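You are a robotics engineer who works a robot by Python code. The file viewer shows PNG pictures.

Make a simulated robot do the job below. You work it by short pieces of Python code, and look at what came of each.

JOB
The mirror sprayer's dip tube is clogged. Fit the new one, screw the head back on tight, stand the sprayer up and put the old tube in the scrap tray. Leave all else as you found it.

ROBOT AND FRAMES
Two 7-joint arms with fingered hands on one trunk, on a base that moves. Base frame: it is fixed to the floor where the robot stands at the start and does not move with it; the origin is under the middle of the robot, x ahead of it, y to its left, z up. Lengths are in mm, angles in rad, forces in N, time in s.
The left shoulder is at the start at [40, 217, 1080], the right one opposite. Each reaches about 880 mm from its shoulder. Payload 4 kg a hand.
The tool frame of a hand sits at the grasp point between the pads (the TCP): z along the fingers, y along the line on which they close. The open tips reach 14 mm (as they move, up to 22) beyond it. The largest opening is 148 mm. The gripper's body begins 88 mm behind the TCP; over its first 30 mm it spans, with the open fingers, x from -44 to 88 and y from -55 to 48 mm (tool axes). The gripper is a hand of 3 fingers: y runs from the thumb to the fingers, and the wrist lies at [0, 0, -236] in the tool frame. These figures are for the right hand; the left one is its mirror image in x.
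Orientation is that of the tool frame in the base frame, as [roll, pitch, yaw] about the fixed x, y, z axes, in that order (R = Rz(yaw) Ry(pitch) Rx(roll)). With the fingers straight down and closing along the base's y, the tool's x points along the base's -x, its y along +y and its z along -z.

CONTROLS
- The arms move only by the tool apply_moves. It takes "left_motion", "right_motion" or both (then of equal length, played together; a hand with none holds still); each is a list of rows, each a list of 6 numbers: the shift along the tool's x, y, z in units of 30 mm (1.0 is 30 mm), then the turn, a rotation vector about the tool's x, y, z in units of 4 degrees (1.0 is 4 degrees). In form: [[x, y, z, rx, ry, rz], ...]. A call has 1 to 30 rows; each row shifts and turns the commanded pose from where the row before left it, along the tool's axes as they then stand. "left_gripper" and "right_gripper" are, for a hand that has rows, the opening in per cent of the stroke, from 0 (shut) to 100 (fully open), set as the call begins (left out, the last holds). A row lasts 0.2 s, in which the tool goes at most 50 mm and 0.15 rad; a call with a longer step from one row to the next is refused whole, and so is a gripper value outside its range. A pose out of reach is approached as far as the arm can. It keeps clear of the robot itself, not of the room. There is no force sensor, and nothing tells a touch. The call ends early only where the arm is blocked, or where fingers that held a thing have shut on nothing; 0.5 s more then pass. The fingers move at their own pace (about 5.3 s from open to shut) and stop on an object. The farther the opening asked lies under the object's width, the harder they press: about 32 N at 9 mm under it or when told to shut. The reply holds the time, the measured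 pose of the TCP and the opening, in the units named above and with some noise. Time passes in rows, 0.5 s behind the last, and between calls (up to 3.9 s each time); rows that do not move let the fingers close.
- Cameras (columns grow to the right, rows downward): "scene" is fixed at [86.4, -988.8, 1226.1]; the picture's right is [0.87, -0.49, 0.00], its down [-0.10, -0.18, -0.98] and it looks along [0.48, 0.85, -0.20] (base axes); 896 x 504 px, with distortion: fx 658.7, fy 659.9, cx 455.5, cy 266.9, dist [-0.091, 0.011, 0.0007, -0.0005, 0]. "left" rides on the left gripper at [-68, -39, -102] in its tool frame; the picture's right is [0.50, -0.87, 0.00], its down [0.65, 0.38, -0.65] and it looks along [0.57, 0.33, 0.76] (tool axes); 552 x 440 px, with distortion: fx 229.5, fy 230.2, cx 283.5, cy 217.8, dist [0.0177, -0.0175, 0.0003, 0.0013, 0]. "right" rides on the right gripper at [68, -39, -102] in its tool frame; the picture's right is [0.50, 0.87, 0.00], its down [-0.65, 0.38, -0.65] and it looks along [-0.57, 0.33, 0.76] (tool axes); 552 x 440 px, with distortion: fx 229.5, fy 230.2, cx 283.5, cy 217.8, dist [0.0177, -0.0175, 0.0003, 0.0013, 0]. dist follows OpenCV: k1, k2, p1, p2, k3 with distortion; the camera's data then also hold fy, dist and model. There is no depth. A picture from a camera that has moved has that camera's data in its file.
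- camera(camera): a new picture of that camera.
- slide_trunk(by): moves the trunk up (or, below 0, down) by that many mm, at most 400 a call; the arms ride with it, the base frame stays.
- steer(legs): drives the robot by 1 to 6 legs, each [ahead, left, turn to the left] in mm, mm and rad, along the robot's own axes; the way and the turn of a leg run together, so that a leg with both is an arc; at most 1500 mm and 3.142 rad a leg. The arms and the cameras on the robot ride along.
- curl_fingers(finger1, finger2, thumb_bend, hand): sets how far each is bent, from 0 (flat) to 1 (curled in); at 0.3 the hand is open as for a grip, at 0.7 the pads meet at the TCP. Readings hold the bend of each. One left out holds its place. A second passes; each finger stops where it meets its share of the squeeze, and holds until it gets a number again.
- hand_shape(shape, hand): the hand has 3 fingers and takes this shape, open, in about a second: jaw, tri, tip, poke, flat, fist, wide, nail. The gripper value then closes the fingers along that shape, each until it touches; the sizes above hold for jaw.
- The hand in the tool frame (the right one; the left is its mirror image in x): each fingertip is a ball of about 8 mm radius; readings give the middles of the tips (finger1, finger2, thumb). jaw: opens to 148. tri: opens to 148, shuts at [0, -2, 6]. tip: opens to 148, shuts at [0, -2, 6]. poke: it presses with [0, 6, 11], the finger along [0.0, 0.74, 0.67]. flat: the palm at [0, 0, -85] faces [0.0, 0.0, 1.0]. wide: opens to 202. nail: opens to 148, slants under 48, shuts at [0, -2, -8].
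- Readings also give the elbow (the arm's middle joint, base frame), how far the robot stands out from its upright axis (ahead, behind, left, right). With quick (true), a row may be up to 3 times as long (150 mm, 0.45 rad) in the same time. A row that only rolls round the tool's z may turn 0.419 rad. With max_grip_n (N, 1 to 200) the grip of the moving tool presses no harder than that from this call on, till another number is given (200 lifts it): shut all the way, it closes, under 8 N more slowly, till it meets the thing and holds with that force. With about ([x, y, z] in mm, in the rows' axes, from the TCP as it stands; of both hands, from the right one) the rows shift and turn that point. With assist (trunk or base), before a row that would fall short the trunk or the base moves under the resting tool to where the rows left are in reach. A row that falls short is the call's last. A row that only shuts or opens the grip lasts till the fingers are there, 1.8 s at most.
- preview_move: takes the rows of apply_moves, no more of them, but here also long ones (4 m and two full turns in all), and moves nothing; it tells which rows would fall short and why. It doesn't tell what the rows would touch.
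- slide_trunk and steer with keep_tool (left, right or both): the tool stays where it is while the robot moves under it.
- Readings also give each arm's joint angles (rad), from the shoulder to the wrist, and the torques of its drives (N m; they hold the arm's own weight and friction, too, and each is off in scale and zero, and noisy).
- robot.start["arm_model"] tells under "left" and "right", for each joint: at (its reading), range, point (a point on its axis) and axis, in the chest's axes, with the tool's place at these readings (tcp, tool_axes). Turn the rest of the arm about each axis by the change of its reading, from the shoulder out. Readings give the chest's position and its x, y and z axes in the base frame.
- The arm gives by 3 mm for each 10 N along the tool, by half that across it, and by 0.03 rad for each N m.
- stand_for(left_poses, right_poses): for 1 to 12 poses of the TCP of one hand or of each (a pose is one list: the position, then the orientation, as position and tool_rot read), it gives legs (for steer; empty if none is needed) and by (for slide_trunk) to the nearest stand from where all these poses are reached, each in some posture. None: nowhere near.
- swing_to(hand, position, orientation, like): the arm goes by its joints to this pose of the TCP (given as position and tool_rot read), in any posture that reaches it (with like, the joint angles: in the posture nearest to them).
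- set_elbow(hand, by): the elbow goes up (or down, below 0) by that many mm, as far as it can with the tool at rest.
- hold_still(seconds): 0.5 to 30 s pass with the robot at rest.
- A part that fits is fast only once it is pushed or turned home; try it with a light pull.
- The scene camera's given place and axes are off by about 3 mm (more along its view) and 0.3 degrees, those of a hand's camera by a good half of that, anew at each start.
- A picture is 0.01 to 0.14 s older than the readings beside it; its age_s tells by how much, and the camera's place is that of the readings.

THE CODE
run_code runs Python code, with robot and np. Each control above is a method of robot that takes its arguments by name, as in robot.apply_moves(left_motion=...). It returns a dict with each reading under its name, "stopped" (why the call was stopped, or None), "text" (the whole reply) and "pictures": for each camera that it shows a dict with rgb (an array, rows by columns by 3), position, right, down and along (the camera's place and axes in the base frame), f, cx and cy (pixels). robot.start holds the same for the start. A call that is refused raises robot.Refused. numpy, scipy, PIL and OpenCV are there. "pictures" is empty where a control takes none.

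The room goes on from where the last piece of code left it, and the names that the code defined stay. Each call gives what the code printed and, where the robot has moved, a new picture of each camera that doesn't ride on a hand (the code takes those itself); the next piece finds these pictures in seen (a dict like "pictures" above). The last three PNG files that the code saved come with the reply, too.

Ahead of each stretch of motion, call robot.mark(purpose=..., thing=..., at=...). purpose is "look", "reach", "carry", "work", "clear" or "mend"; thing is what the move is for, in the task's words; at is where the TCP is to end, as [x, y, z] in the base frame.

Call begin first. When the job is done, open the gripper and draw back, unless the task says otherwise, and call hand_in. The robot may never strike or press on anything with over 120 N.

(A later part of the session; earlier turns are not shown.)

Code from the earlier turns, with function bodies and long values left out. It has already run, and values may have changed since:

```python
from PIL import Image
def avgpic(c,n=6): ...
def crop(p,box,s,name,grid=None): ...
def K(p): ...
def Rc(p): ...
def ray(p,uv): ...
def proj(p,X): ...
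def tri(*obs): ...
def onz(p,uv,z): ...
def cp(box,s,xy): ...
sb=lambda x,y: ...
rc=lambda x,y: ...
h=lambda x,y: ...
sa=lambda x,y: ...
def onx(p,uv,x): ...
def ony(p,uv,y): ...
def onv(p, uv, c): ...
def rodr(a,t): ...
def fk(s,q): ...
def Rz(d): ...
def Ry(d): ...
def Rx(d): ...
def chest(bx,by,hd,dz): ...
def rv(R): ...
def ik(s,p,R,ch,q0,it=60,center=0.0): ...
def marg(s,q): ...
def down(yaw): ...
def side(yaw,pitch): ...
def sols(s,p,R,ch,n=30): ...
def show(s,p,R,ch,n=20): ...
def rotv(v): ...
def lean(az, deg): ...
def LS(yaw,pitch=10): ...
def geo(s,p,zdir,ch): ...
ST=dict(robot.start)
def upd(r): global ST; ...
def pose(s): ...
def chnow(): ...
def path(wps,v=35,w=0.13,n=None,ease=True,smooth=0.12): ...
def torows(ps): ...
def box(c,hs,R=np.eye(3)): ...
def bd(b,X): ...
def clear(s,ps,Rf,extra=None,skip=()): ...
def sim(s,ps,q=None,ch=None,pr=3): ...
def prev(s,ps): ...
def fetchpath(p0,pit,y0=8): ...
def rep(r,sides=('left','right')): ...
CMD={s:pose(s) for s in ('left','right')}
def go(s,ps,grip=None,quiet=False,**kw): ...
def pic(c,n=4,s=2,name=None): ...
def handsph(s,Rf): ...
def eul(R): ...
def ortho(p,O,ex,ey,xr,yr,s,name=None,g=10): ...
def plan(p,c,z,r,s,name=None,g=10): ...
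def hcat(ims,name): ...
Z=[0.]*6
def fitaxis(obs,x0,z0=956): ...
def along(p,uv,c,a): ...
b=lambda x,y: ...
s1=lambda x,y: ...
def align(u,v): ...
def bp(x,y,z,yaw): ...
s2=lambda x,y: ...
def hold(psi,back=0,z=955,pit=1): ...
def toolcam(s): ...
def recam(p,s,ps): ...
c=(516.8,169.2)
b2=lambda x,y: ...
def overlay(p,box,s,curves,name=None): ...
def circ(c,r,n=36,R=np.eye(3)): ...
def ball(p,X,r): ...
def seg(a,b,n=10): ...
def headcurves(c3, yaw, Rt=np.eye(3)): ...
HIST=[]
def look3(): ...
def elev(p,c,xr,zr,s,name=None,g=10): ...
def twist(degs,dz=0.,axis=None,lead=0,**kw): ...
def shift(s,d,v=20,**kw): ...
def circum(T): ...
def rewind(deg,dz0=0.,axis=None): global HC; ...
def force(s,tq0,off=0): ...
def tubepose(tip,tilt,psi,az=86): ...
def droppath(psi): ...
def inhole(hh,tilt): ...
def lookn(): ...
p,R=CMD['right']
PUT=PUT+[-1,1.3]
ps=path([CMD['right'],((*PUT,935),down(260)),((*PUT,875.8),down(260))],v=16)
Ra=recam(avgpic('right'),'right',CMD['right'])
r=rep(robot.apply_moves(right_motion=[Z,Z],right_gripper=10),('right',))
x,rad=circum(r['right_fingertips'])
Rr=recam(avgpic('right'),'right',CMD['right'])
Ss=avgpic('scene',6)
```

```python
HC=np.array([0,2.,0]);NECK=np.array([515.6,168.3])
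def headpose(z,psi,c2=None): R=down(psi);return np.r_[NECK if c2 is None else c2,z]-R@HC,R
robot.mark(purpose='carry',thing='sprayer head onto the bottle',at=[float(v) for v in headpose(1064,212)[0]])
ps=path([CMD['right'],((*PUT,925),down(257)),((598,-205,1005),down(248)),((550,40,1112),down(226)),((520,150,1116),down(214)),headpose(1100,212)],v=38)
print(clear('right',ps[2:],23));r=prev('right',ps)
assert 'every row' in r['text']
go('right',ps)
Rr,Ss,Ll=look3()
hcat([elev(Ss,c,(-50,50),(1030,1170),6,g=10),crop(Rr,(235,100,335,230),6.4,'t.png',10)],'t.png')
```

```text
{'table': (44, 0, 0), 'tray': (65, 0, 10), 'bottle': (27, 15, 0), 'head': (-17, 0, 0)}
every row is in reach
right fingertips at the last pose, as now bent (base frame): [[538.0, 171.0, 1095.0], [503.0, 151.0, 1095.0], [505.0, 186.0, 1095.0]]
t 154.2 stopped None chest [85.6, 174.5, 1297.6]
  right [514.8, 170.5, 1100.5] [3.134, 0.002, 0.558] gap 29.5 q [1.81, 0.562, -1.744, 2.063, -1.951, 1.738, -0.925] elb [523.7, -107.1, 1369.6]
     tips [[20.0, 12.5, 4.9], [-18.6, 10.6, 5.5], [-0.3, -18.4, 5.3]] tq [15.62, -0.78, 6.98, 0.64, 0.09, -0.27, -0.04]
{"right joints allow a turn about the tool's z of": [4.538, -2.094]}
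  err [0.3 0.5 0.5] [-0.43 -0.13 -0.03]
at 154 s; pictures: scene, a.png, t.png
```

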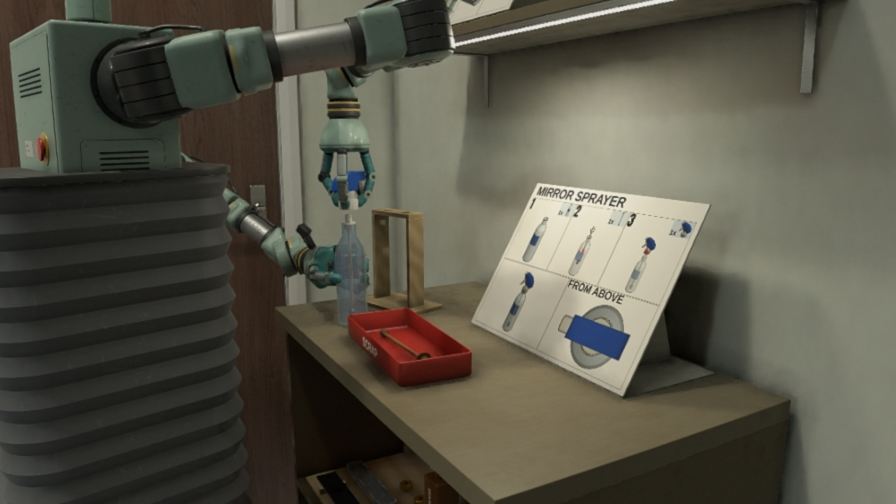

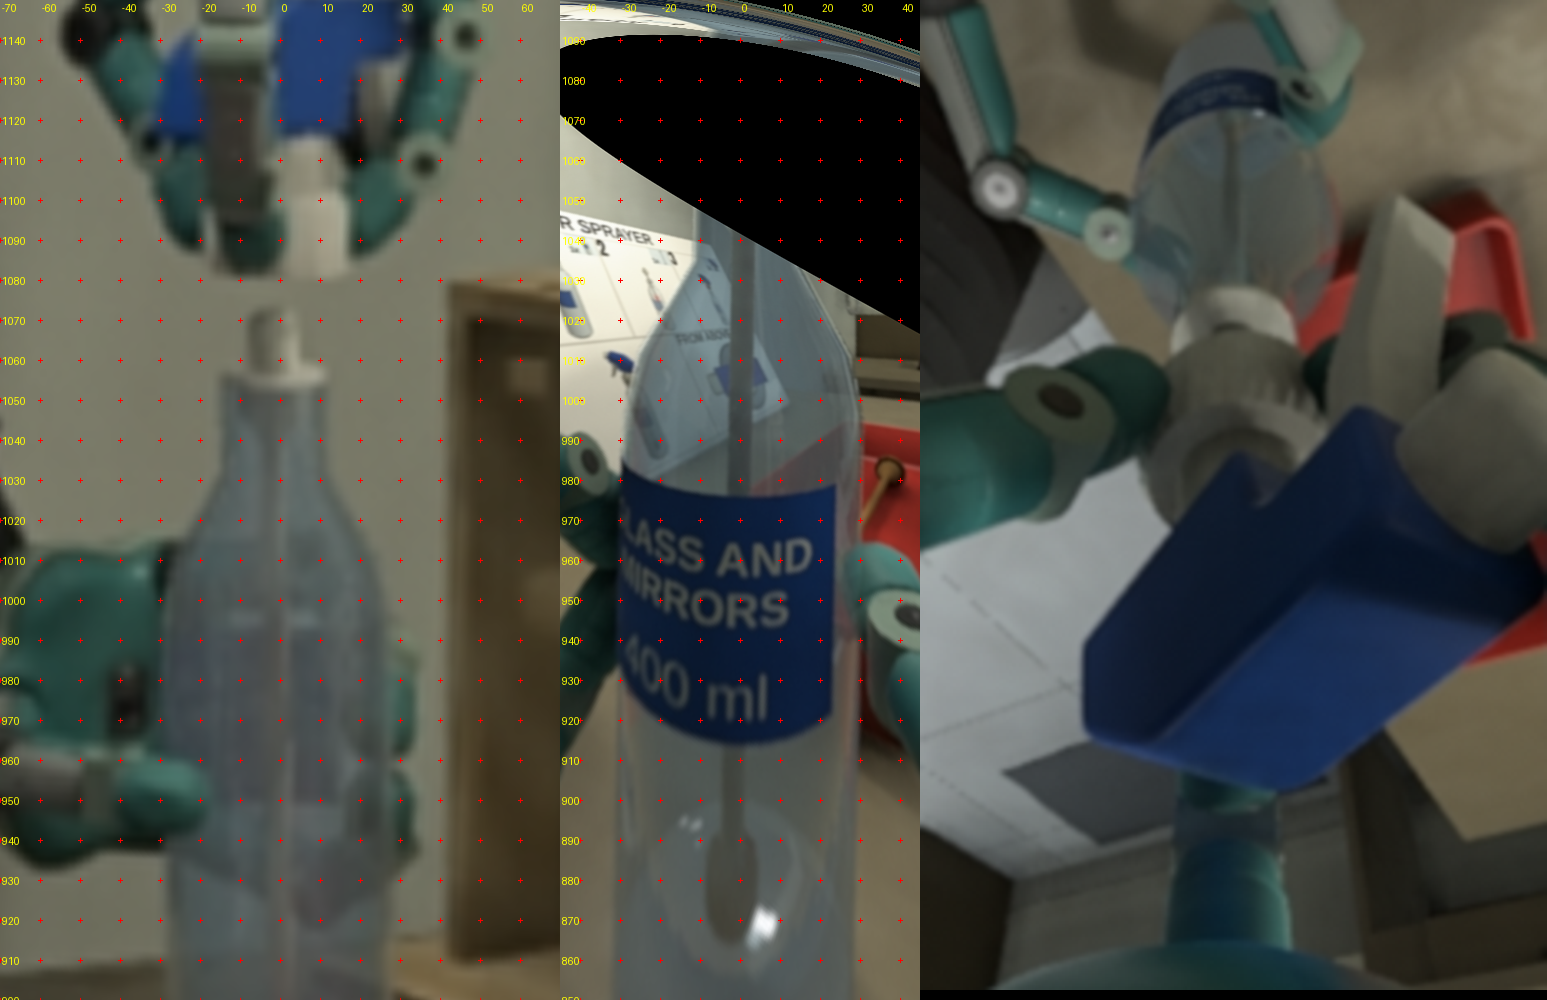

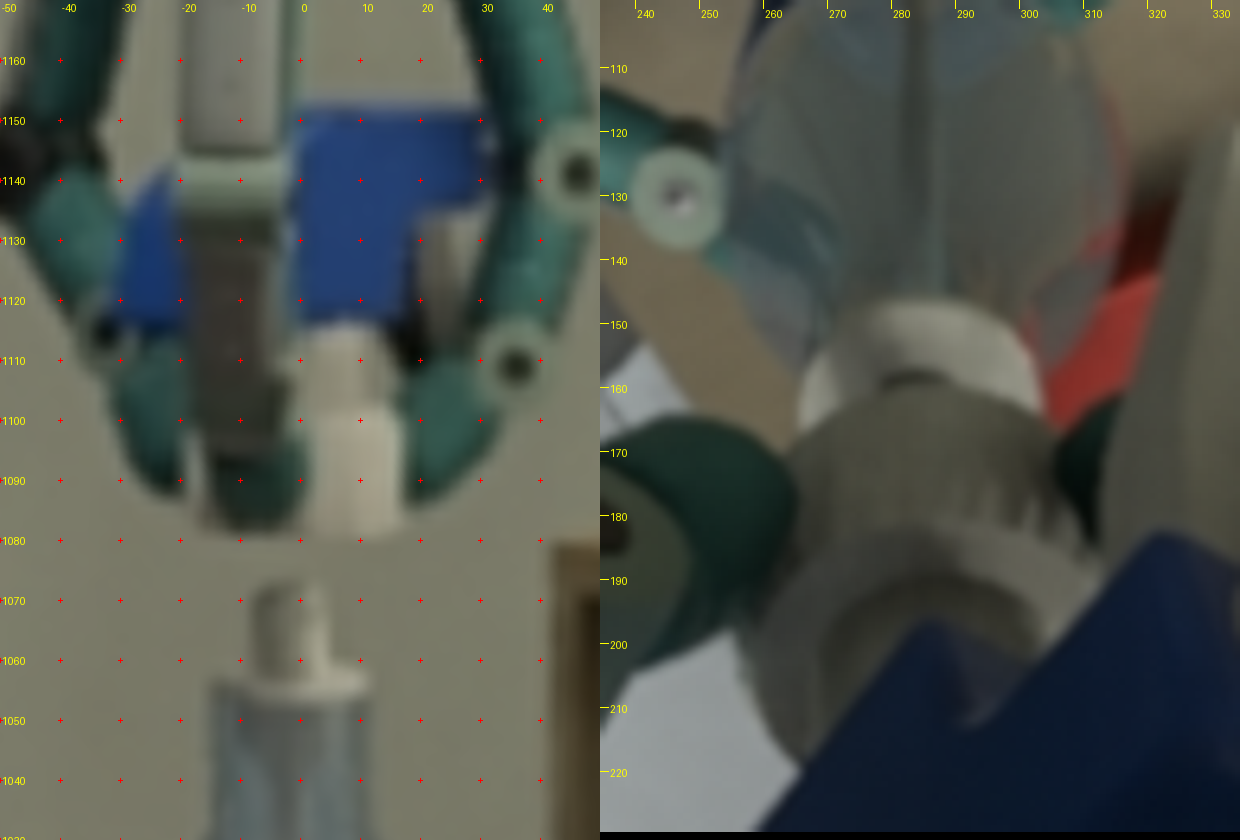

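```python
tq0=np.array(ST['right_joint torques']);p,R=CMD['right']
go('right',path([(p,R),(p+[-.8,1.3,-16],R),(p+[-.8,1.3,-28],R)],v=7),quiet=True);F=force('right',tq0);print(F,ST['right_position'])
if F[2]<3:
    shift('right',(-.2,-.8,-9),v=4);print(force('right',tq0))
Rr,Ss,Ll=look3()
hcat([elev(Ss,c,(-50,50),(1020,1130),6,g=10),elev(Ll,c,(-30,15),(1020,1065),10,g=5)],'t.png')
```

```text
err [ 0.4 -0.3  1.1] [-0.49 -0.04 -0.03]
[ 0.199 -0.353  0.249] [514.1, 171.0, 1073.1]
t 157.1 stopped None chest [85.6, 174.6, 1297.6]
  right [516.2, 169.8, 1064.1] [3.134, 0.001, 0.558] gap 29.2 q [1.74, 0.562, -1.778, 2.073, -2.018, 1.686, -0.885] elb [528.7, -101.5, 1346.2]
     tips [[20.0, 12.5, 4.9], [-18.6, 10.6, 5.5], [-0.3, -18.4, 5.3]] tq [15.07, -0.26, 6.52, 1.05, 0.13, -0.18, -0.01]
{"right joints allow a turn about the tool's z of": [4.538, -2.094]}
  err [ 2.7 -0.7  1.1] [-0.4  -0.18 -0.03]
[0.145 0.573 1.197]
at 157 s; pictures: scene, a.png, t.png
```

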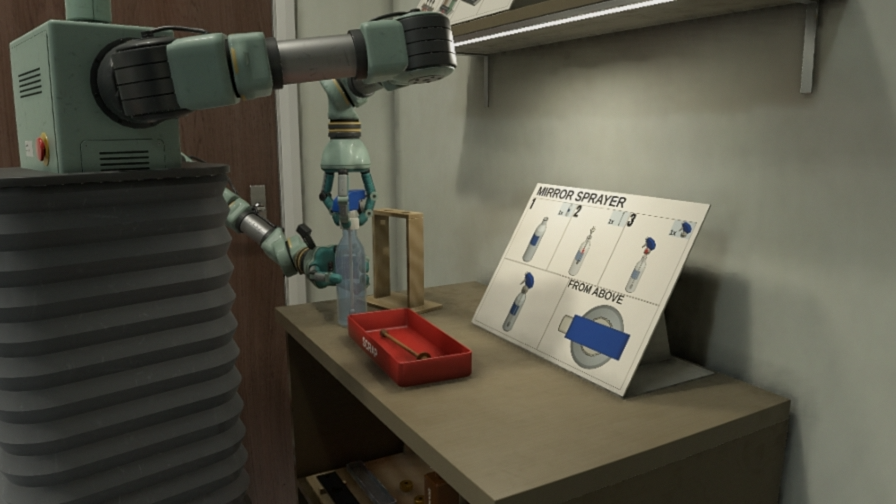

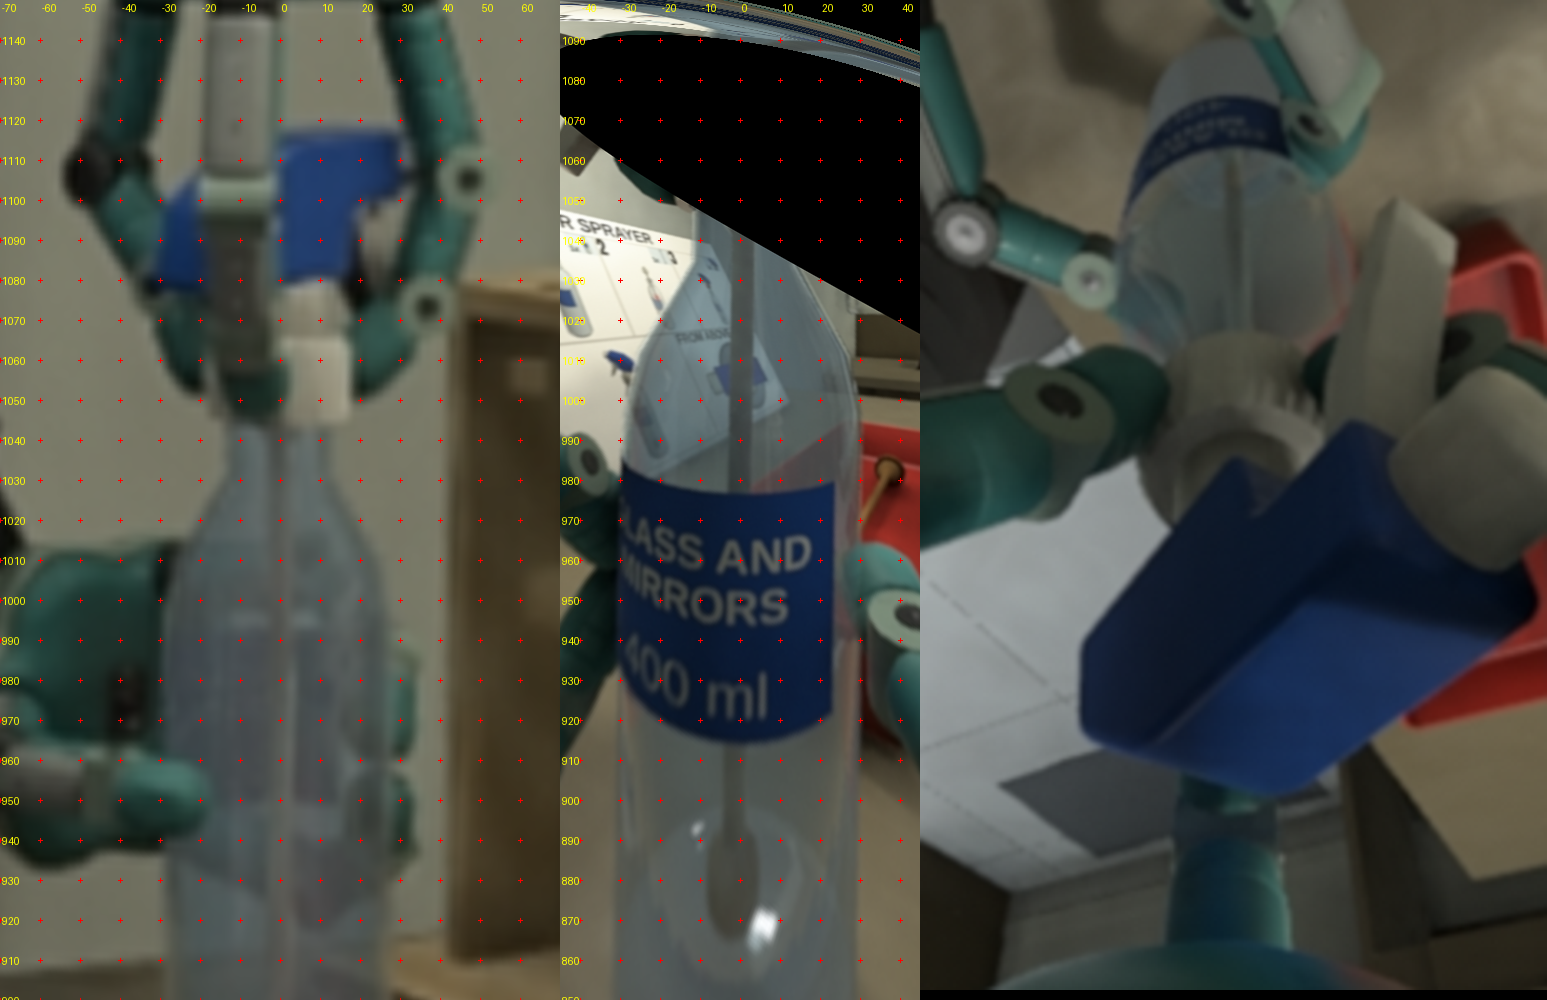

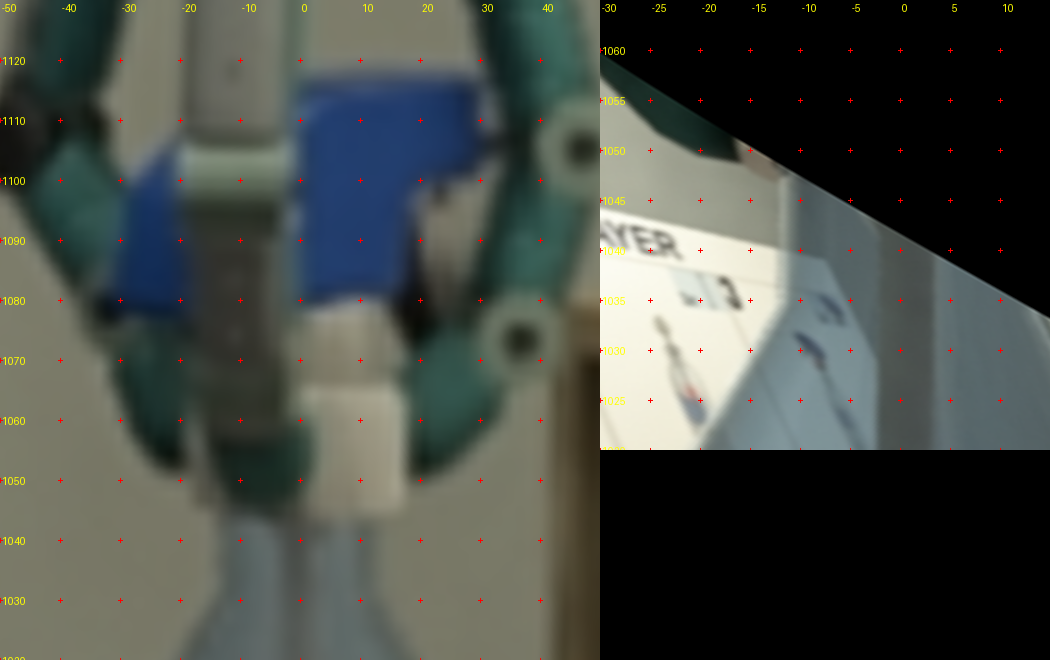

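```python
robot.mark(purpose='work',thing='sprayer head: screw on tight',at=[515.6,168.3,1055])
shift('right',(-.5,0,-1.8),v=3,quiet=True);print(force('right',tq0))
twist([-5,-8,-12,-15],-0.4)
print(force('right',tq0))
Rr,Ss,Ll=look3();Image.open('a.png').save('b.png')
if abs(ST['right_joint torques'][6]+.07)<.25:
    twist([-8,-18]+[-22]*6+[-20,-12],-1.7)
    Rr,Ss,Ll=look3()
hcat([elev(p[2],c,(-30,15),(1020,1065),10,g=5) for p in HIST[-3:]],'t.png')
```

```text
err [0.7 0.8 2.7] [-0.29 -0.25 -0.03]
[1.276 0.703 3.959]
t 159.1 stopped None chest [85.4, 174.4, 1297.6]
  left [531.9, 175.0, 954.1] [-3.101, 1.551, 1.868] gap 58.2 q [1.005, 0.408, -1.817, 1.435, 0.211, 0.674, 1.974] elb [313.6, 581.1, 1104.2]
     tips [[-8.3, 16.8, -1.0], [9.0, 17.1, -1.1], [0.3, -46.7, 6.0]] tq [11.54, 0.63, 9.0, 0.74, 1.02, 1.0, 0.04]
  right [516.2, 171.7, 1062.5] [-3.141, -0.011, -0.136] gap 29.7 q [1.674, 0.569, -1.695, 2.077, -2.093, 1.775, -0.223] elb [529.7, -105.6, 1326.0]
     tips [[21.5, 10.7, 4.8], [-19.3, 12.5, 4.5], [-0.3, -18.4, 5.3]] tq [14.31, -1.13, 5.34, 1.57, 0.2, 0.03, 0.02]
{"right joints allow a turn about the tool's z of": [3.84, -2.793]}
err [1.8 0.9 1.7] [-0.05 -0.63  0.21] left err [ 0.6 -0.1 -0.9]
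[0.658 1.115 3.888]
t 161.7 stopped None chest [85.0, 176.7, 1299.8]
  left [531.8, 175.6, 954.3] [3.027, 1.553, 1.714] gap 58.2 q [1.002, 0.407, -1.817, 1.428, 0.208, 0.681, 1.97] elb [307.9, 580.7, 1109.6]
     tips [[-8.3, 16.8, -1.0], [9.0, 17.1, -1.1], [0.3, -46.7, 6.0]] tq [12.24, 0.22, 8.39, 0.34, 1.04, 0.72, 0.19]
  right [515.0, 166.5, 1061.1] [3.14, 0.011, 2.831] gap 30.2 q [1.306, 0.55, -1.227, 2.087, -2.571, 2.363, 2.742] elb [523.5, -104.5, 1225.2]
     tips [[21.5, 10.7, 4.8], [-19.3, 12.5, 4.5], [-0.3, -18.4, 5.3]] tq [13.32, -0.46, 5.42, 2.02, 0.57, 0.19, 0.02]
{"right joints allow a turn about the tool's z of": [0.524, -6.109]}
err [ 1.5 -0.4  2. ] [-0.11 -0.63  0.2 ] left err [ 0.5  0.5 -0.7]
at 162 s; pictures: scene, b.png, a.png, t.png
```

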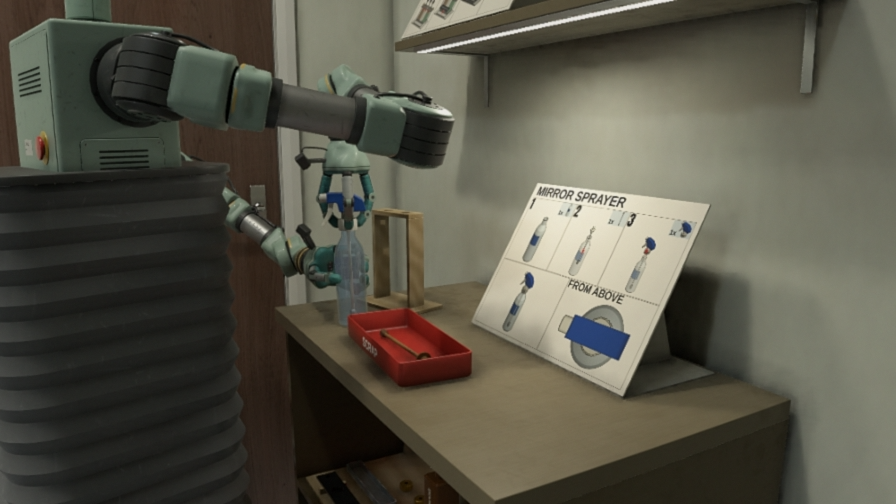

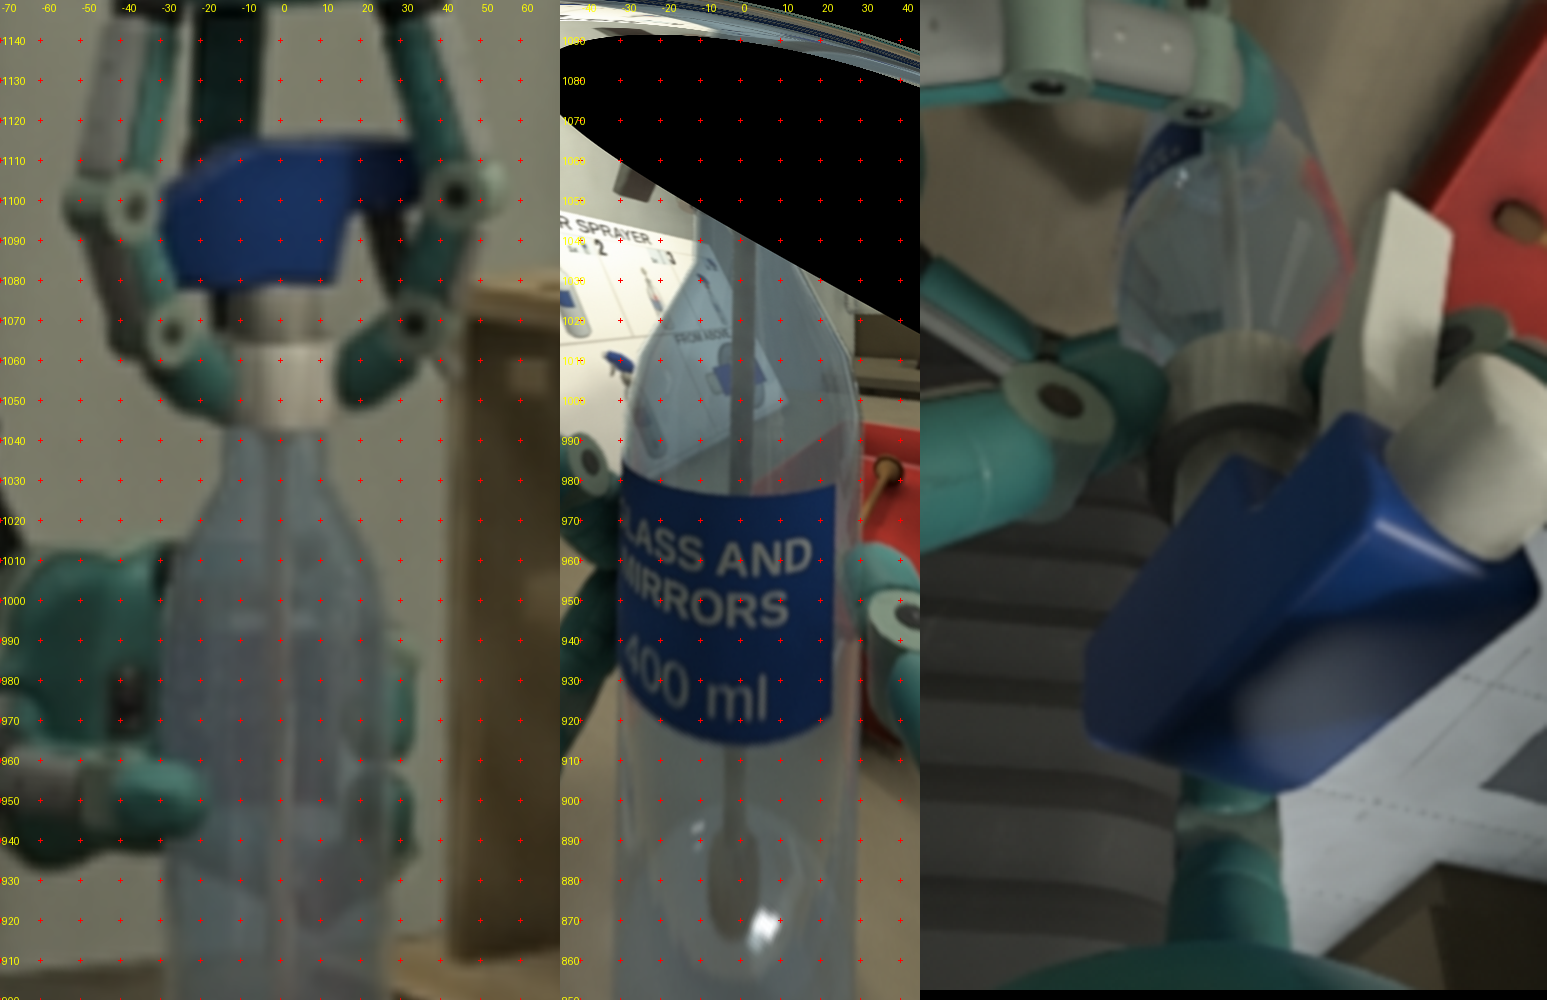

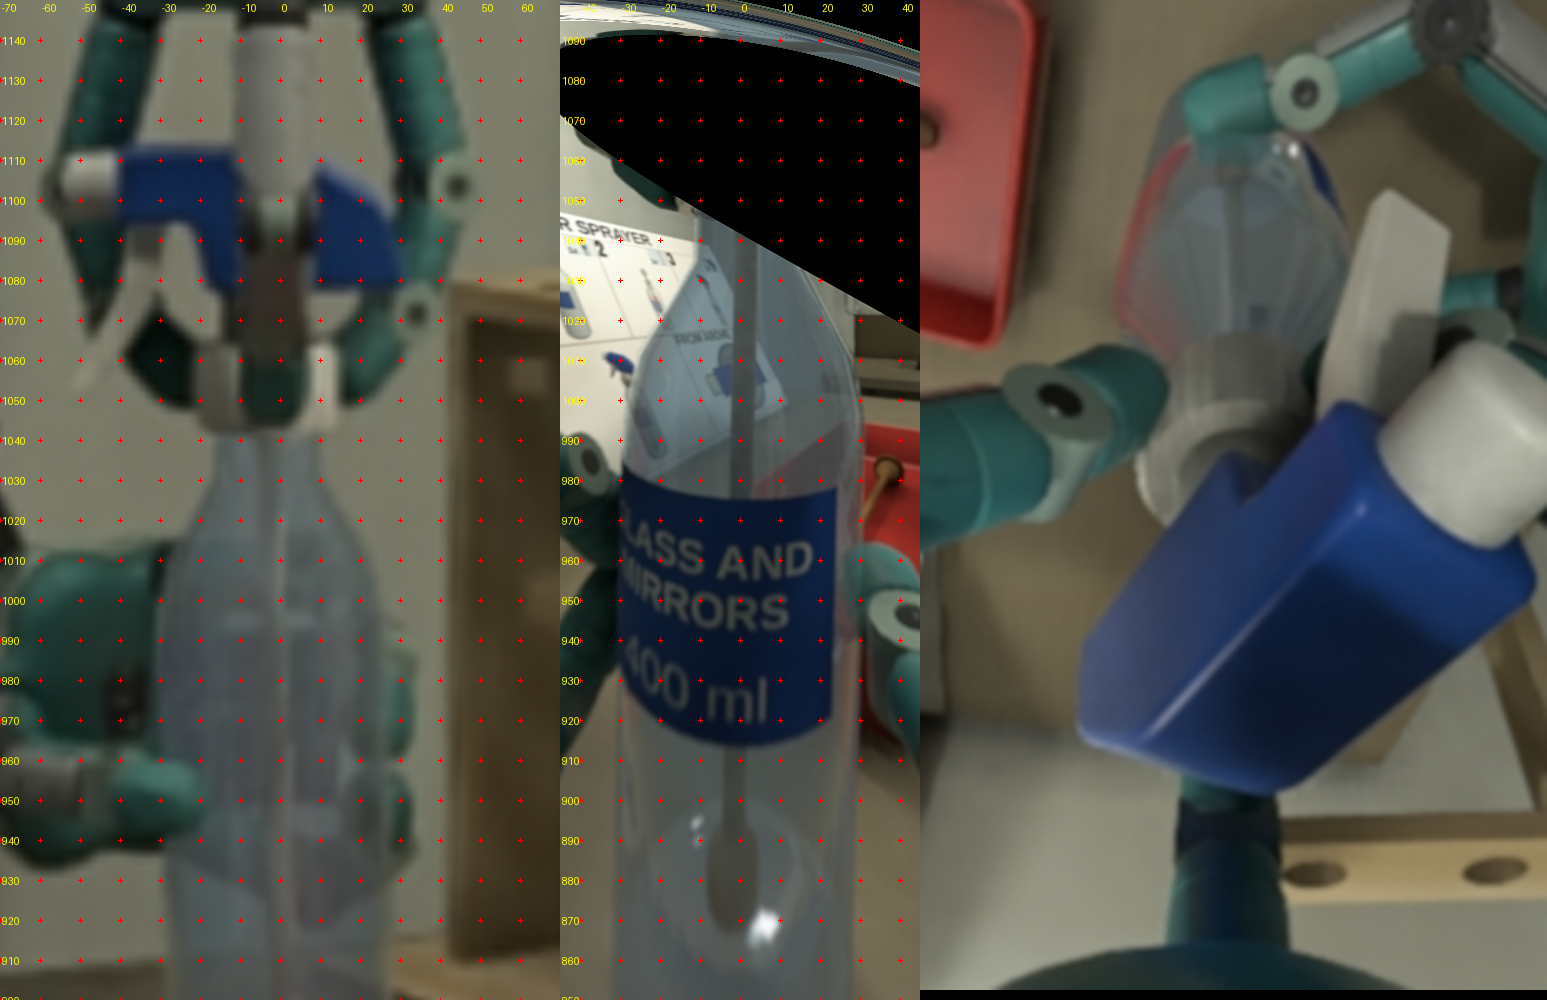

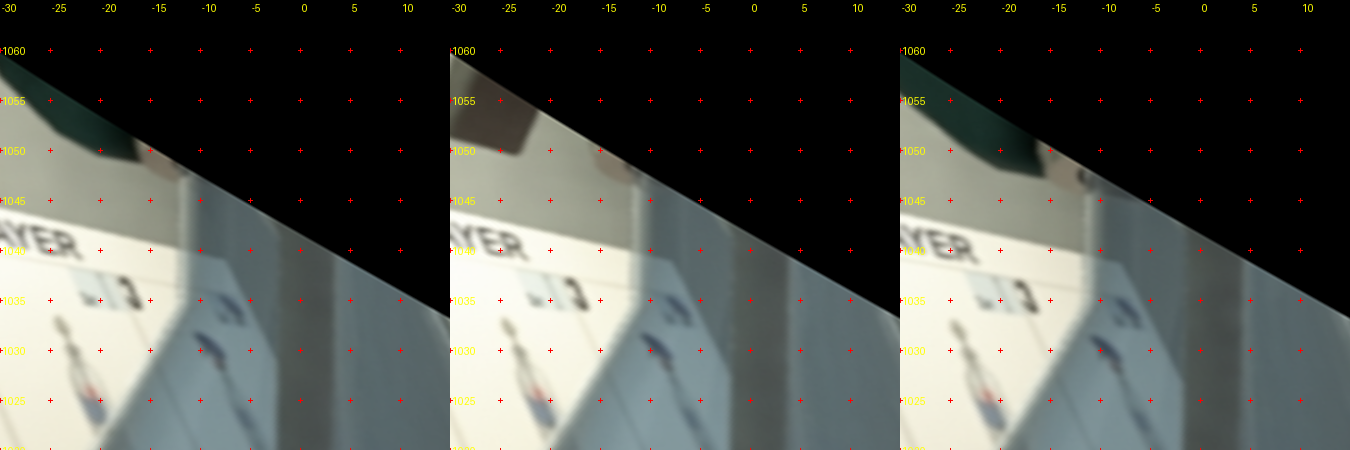

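```python
CMD['right']=(CMD['right'][0]+[1,0,.8],CMD['right'][1])
rewind(297,0.3,axis=(515.3,168.6))
Rr,Ss,Ll=look3();plan(Rr,c,1114.5,60,6,'t.png');
```

```text
gap 120.0 [[60.2, 34.4, 5.6], [-59.1, 34.1, 6.1], [0.4, -68.8, 6.3]] 165.2
t 168.7 stopped None chest [85.4, 176.5, 1299.8]
  left [532.3, 175.2, 954.5] [-3.047, 1.551, 1.925] gap 57.8 q [1.002, 0.407, -1.815, 1.431, 0.211, 0.675, 1.972] elb [307.9, 580.7, 1109.6]
     tips [[-8.3, 16.8, -1.0], [9.0, 17.1, -1.1], [0.3, -46.7, 6.0]] tq [10.53, 0.5, 7.35, 0.26, 0.53, 0.71, 0.05]
  right [514.9, 167.8, 1059.4] [3.138, 0.008, 1.733] gap 120.0 q [1.855, 0.534, -1.951, 2.079, -1.906, 1.494, -1.991] elb [526.2, -97.1, 1382.3]
     tips [[60.2, 34.4, 5.6], [-59.1, 34.1, 6.1], [0.4, -68.8, 6.3]] tq [15.8, -1.76, 6.51, 0.34, 0.22, -0.27, -0.1]
{"right joints allow a turn about the tool's z of": [5.585, -1.047]}
err [-0.4 -0.8 -0.8] [-0.42 -0.28  0.29] left err [ 1.   0.1 -0.5]
at 169 s; pictures: scene, a.png, t.png
```

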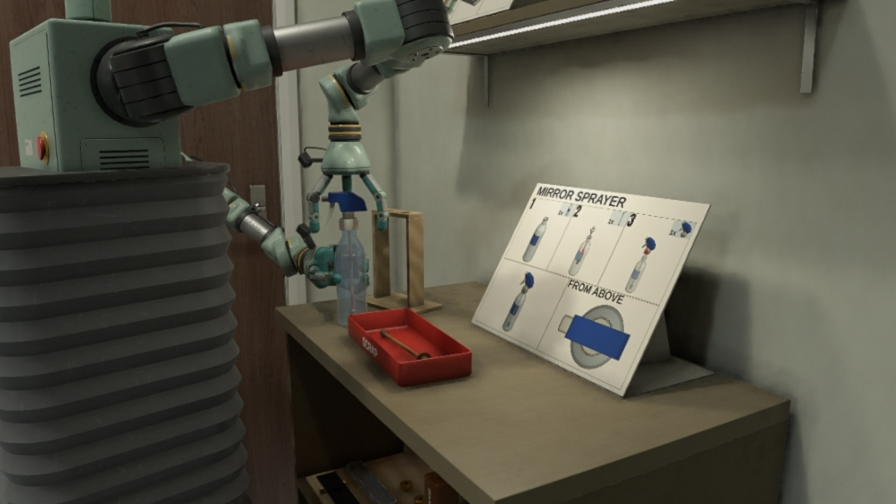

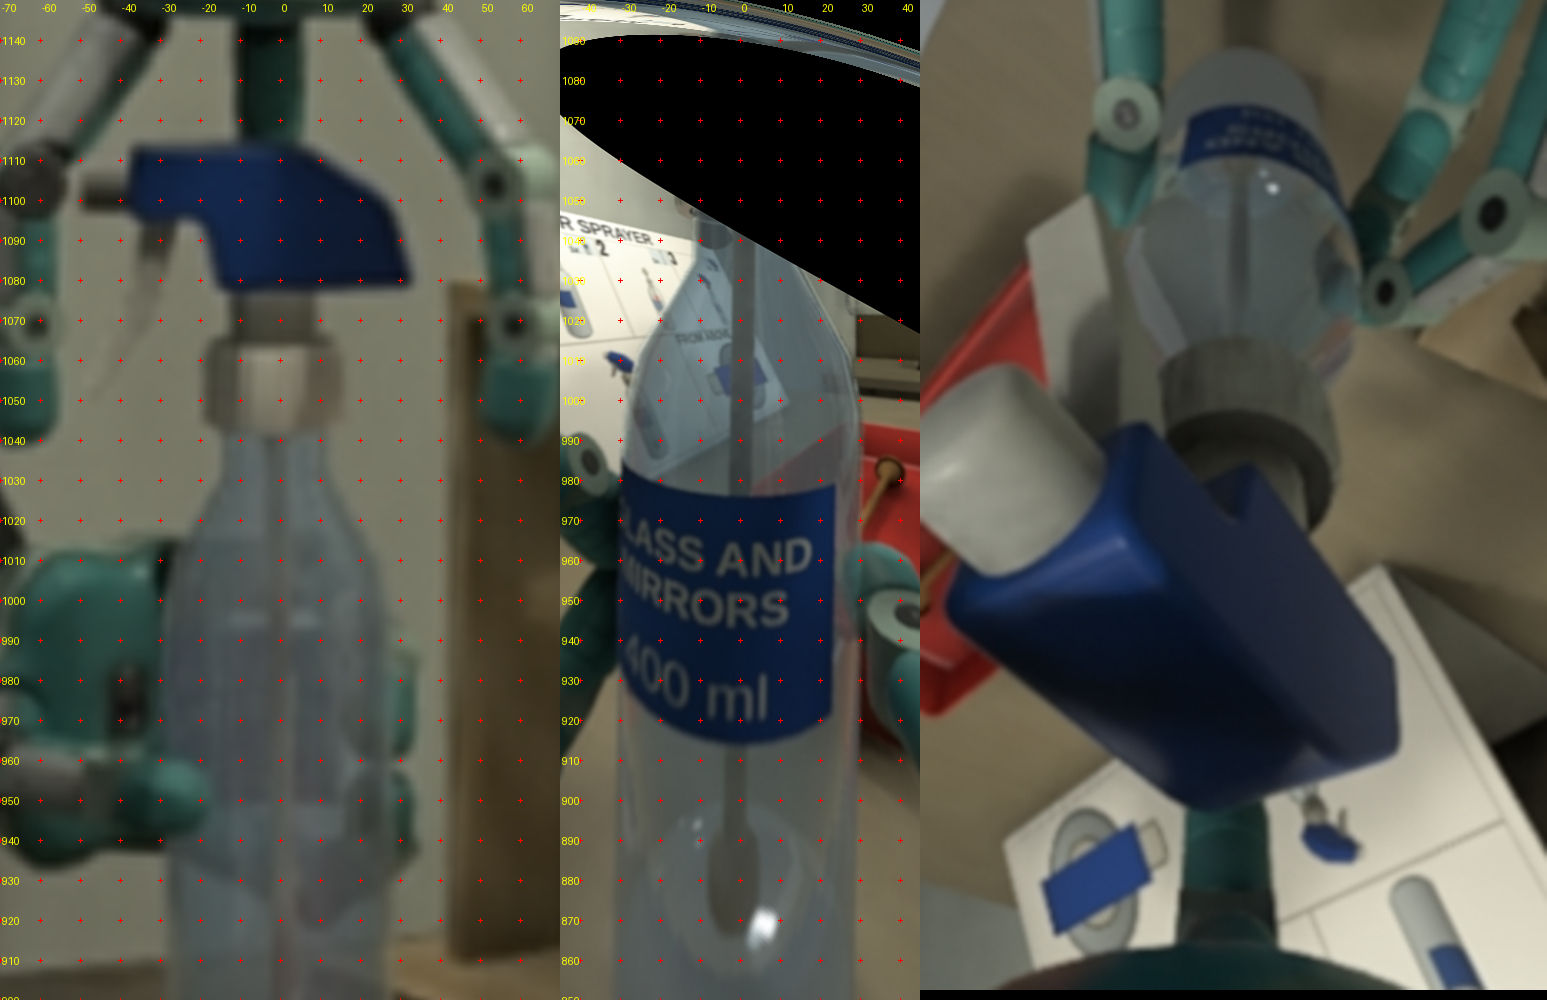

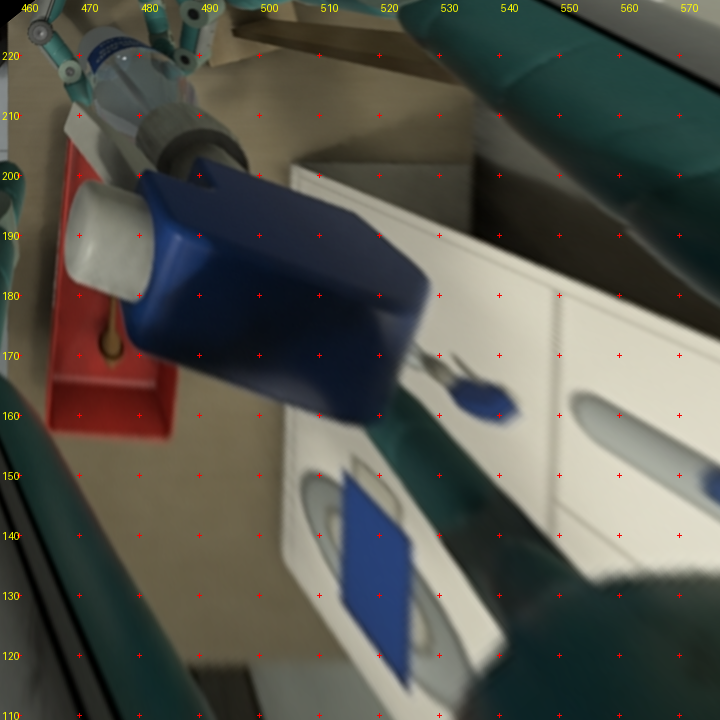

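```python
p,R=CMD['right'];d=np.array([2.2,2.0,-.4])
go('right',[(p,R),(p+d,R)]+[(p+d,R)]*10,grip=10)
x,rad=circum(ST['right_fingertips']);print(x,rad)
assert rad<25 and np.linalg.norm(x)<4
HC=np.r_[x*.7,0]
twist([-4,-8,-17]+[-22]*11+[-18,-8],-2.6,axis=(516.3,169.6))
Rr,Ss,Ll=look3()
hcat([elev(p[2],c,(-30,15),(1020,1065),10,g=5) for p in HIST[-2:]]+[plan(Rr,c,1112,45,5)],'t.png')
```

```text
t 171.2 stopped None chest [85.4, 176.6, 1299.8]
  right [517.3, 170.1, 1058.7] [3.137, 0.008, 1.729] gap 29.7 q [1.854, 0.529, -1.951, 2.068, -1.908, 1.496, -1.991] elb [527.3, -93.6, 1379.0]
     tips [[17.1, 11.1, 5.1], [-18.1, 11.0, 6.2], [-0.1, -24.4, 5.1]] tq [16.3, -1.66, 7.09, 1.48, 0.41, -0.13, -0.07]
{"right joints allow a turn about the tool's z of": [5.585, -1.047]}
  err [-0.2 -0.5 -1.1] [-0.41 -0.33  0.07]
[-0.462 -2.308] 22.09514362568827
t 174.9 stopped None chest [85.4, 175.7, 1294.6]
  left [532.1, 175.1, 954.9] [-2.948, 1.554, 2.024] gap 57.6 q [1.009, 0.41, -1.815, 1.445, 0.216, 0.667, 1.979] elb [310.0, 586.9, 1107.2]
     tips [[-8.3, 16.8, -1.0], [9.3, 17.2, -0.2], [0.3, -46.7, 6.0]] tq [10.5, 1.59, 6.18, -0.08, 0.49, 0.32, -0.13]
  right [516.2, 171.6, 1055.1] [3.14, 0.002, 2.826] gap 29.9 q [1.326, 0.545, -1.257, 2.068, -2.527, 2.313, 2.775] elb [526.2, -101.4, 1225.7]
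     tips [[17.2, 10.1, 5.7], [-18.1, 11.0, 6.2], [-0.1, -24.4, 5.1]] tq [15.82, 0.82, 6.96, 2.4, 0.35, 0.03, -0.06]
{"right joints allow a turn about the tool's z of": [0.524, -6.109]}
err [-0.3  0.4 -2.1] [ 0.05 -0.14 -0.08] left err [ 0.8  0.  -0.1]
at 175 s; pictures: scene, a.png, t.png
```

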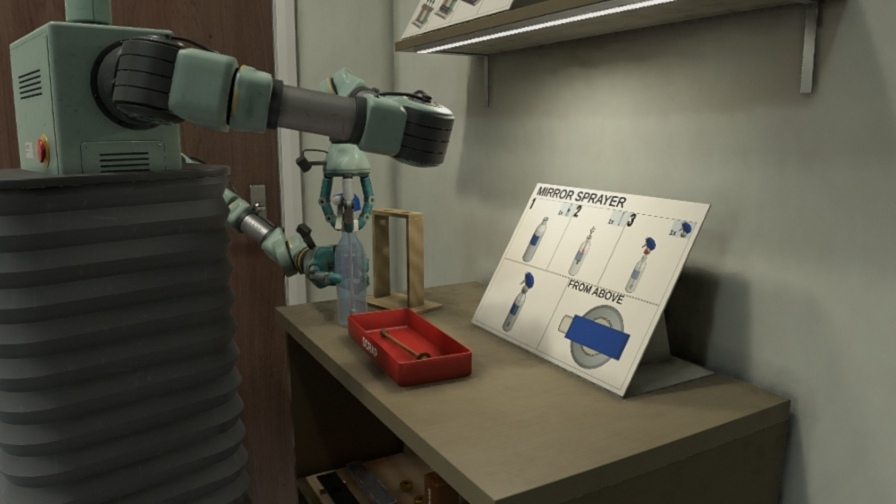

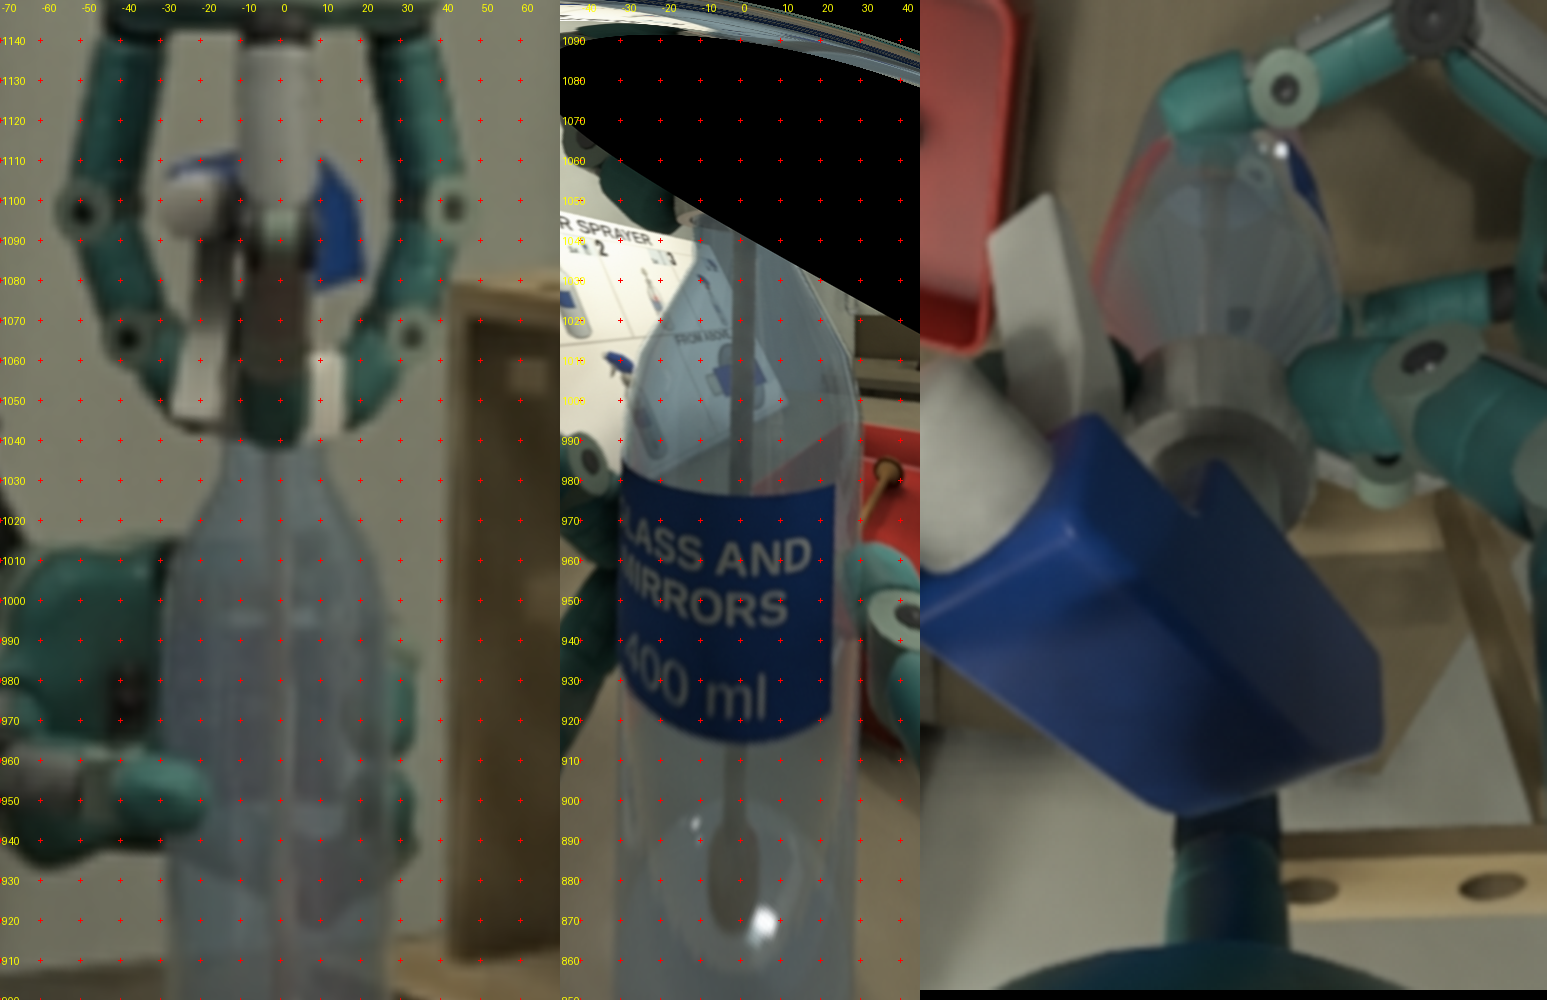

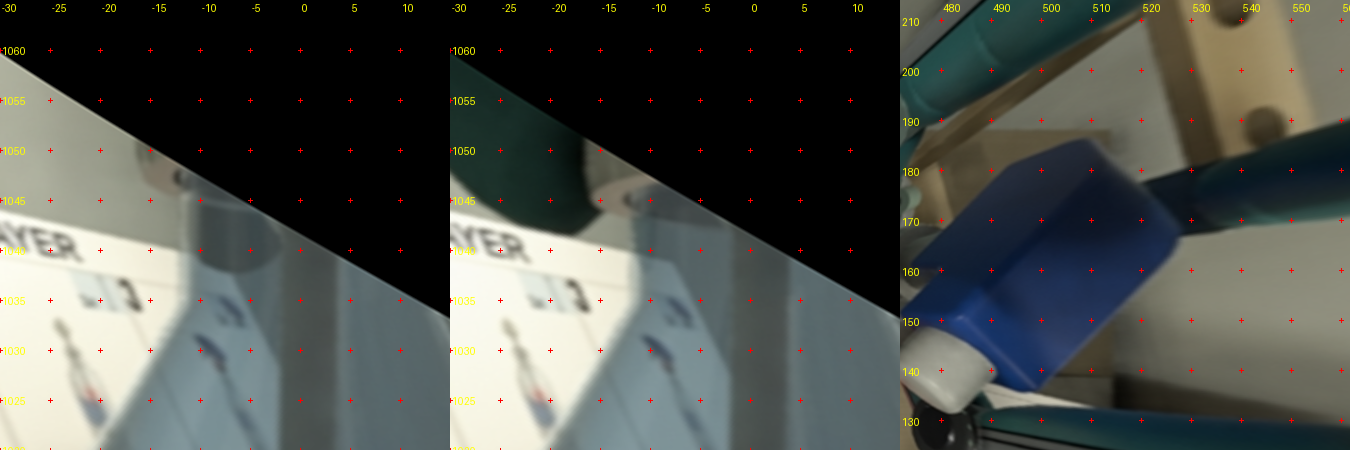

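```python
rewind(306,-0.3,axis=(516.2,169.3))
Rr,Ss,Ll=look3();Image.open('a.png').save('b.png')
r=rep(robot.apply_moves(right_motion=[Z,Z,Z],right_gripper=5),('right',))
x,rad=circum(r['right_fingertips']);print(x,rad)
assert rad<25 and np.linalg.norm(x)<4
HC=np.r_[x*.7,0]
twist([-4,-8,-17]+[-22]*6+[-19,-12,-6],-1.7,axis=(516.2,169.3))
Rr,Ss,Ll=look3()
hcat([elev(p[2],c,(-30,15),(1020,1065),10,g=5) for p in HIST[-2:]]+[plan(Rr,c,1111,45,5)],'t.png')
```

```text
gap 120.9 [[58.8, 33.3, 5.7], [-59.2, 34.5, 6.5], [-0.5, -68.1, 5.4]] 178.4
t 182.2 stopped None chest [85.4, 175.7, 1294.6]
  left [532.3, 175.3, 954.5] [-3.043, 1.552, 1.93] gap 57.8 q [1.007, 0.412, -1.813, 1.445, 0.216, 0.665, 1.977] elb [310.6, 581.4, 1102.6]
     tips [[-8.3, 16.8, -1.0], [9.1, 16.7, -0.3], [0.3, -46.7, 6.0]] tq [10.76, 0.72, 7.46, 0.89, 0.5, 0.63, -0.03]
  right [516.8, 169.1, 1056.1] [3.137, 0.004, 1.884] gap 120.9 q [1.874, 0.529, -1.974, 2.075, -1.885, 1.466, -2.136] elb [525.1, -97.3, 1384.7]
     tips [[58.8, 33.3, 5.7], [-59.2, 34.5, 6.5], [-0.5, -68.1, 5.4]] tq [15.82, -1.34, 6.6, 0.58, 0.16, -0.19, -0.08]
{"right joints allow a turn about the tool's z of": [5.76, -0.873]}
err [ 0.6 -0.2 -0.8] [-0.14 -0.32 -0.05] left err [ 1.   0.2 -0.5]
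t 184.7 stopped None chest [85.3, 175.7, 1294.6]
  right [515.5, 169.3, 1055.7] [3.135, 0.004, 1.885] gap 27.2 q [1.874, 0.529, -1.974, 2.077, -1.888, 1.464, -2.138] elb [525.1, -97.3, 1384.7]
     tips [[19.3, 10.4, 5.3], [-18.3, 10.6, 5.8], [-0.1, -22.0, 4.3]] tq [15.72, -1.34, 6.72, 1.09, 0.49, -0.03, 0.02]
{"right joints allow a turn about the tool's z of": [5.76, -0.873]}
[ 0.442 -0.317] 21.690000585633797
t 187.5 stopped None chest [85.4, 175.6, 1294.6]
  left [532.2, 175.6, 955.8] [3.095, 1.556, 1.783] gap 57.8 q [1.009, 0.41, -1.813, 1.445, 0.215, 0.667, 1.976] elb [308.7, 585.5, 1104.7]
     tips [[-8.3, 16.8, -1.0], [9.1, 16.7, -0.3], [0.3, -46.7, 6.0]] tq [11.33, 1.99, 7.0, -0.44, 0.77, 0.45, 0.14]
  right [515.6, 169.0, 1055.2] [-3.137, -0.002, -1.564] gap 27.3 q [1.55, 0.583, -1.555, 2.079, -2.218, 1.93, 1.127] elb [531.6, -111.3, 1289.7]
     tips [[18.9, 11.0, 6.0], [-18.3, 10.6, 5.8], [-0.1, -22.0, 4.3]] tq [16.19, -0.63, 6.9, 1.82, 0.43, 0.38, 0.06]
{"right joints allow a turn about the tool's z of": [2.269, -4.363]}
err [-0.4 -0.6 -0. ] [-0.11 -0.26  0.39] left err [0.9 0.5 0.8]
at 188 s; pictures: scene, b.png, a.png, t.png
```

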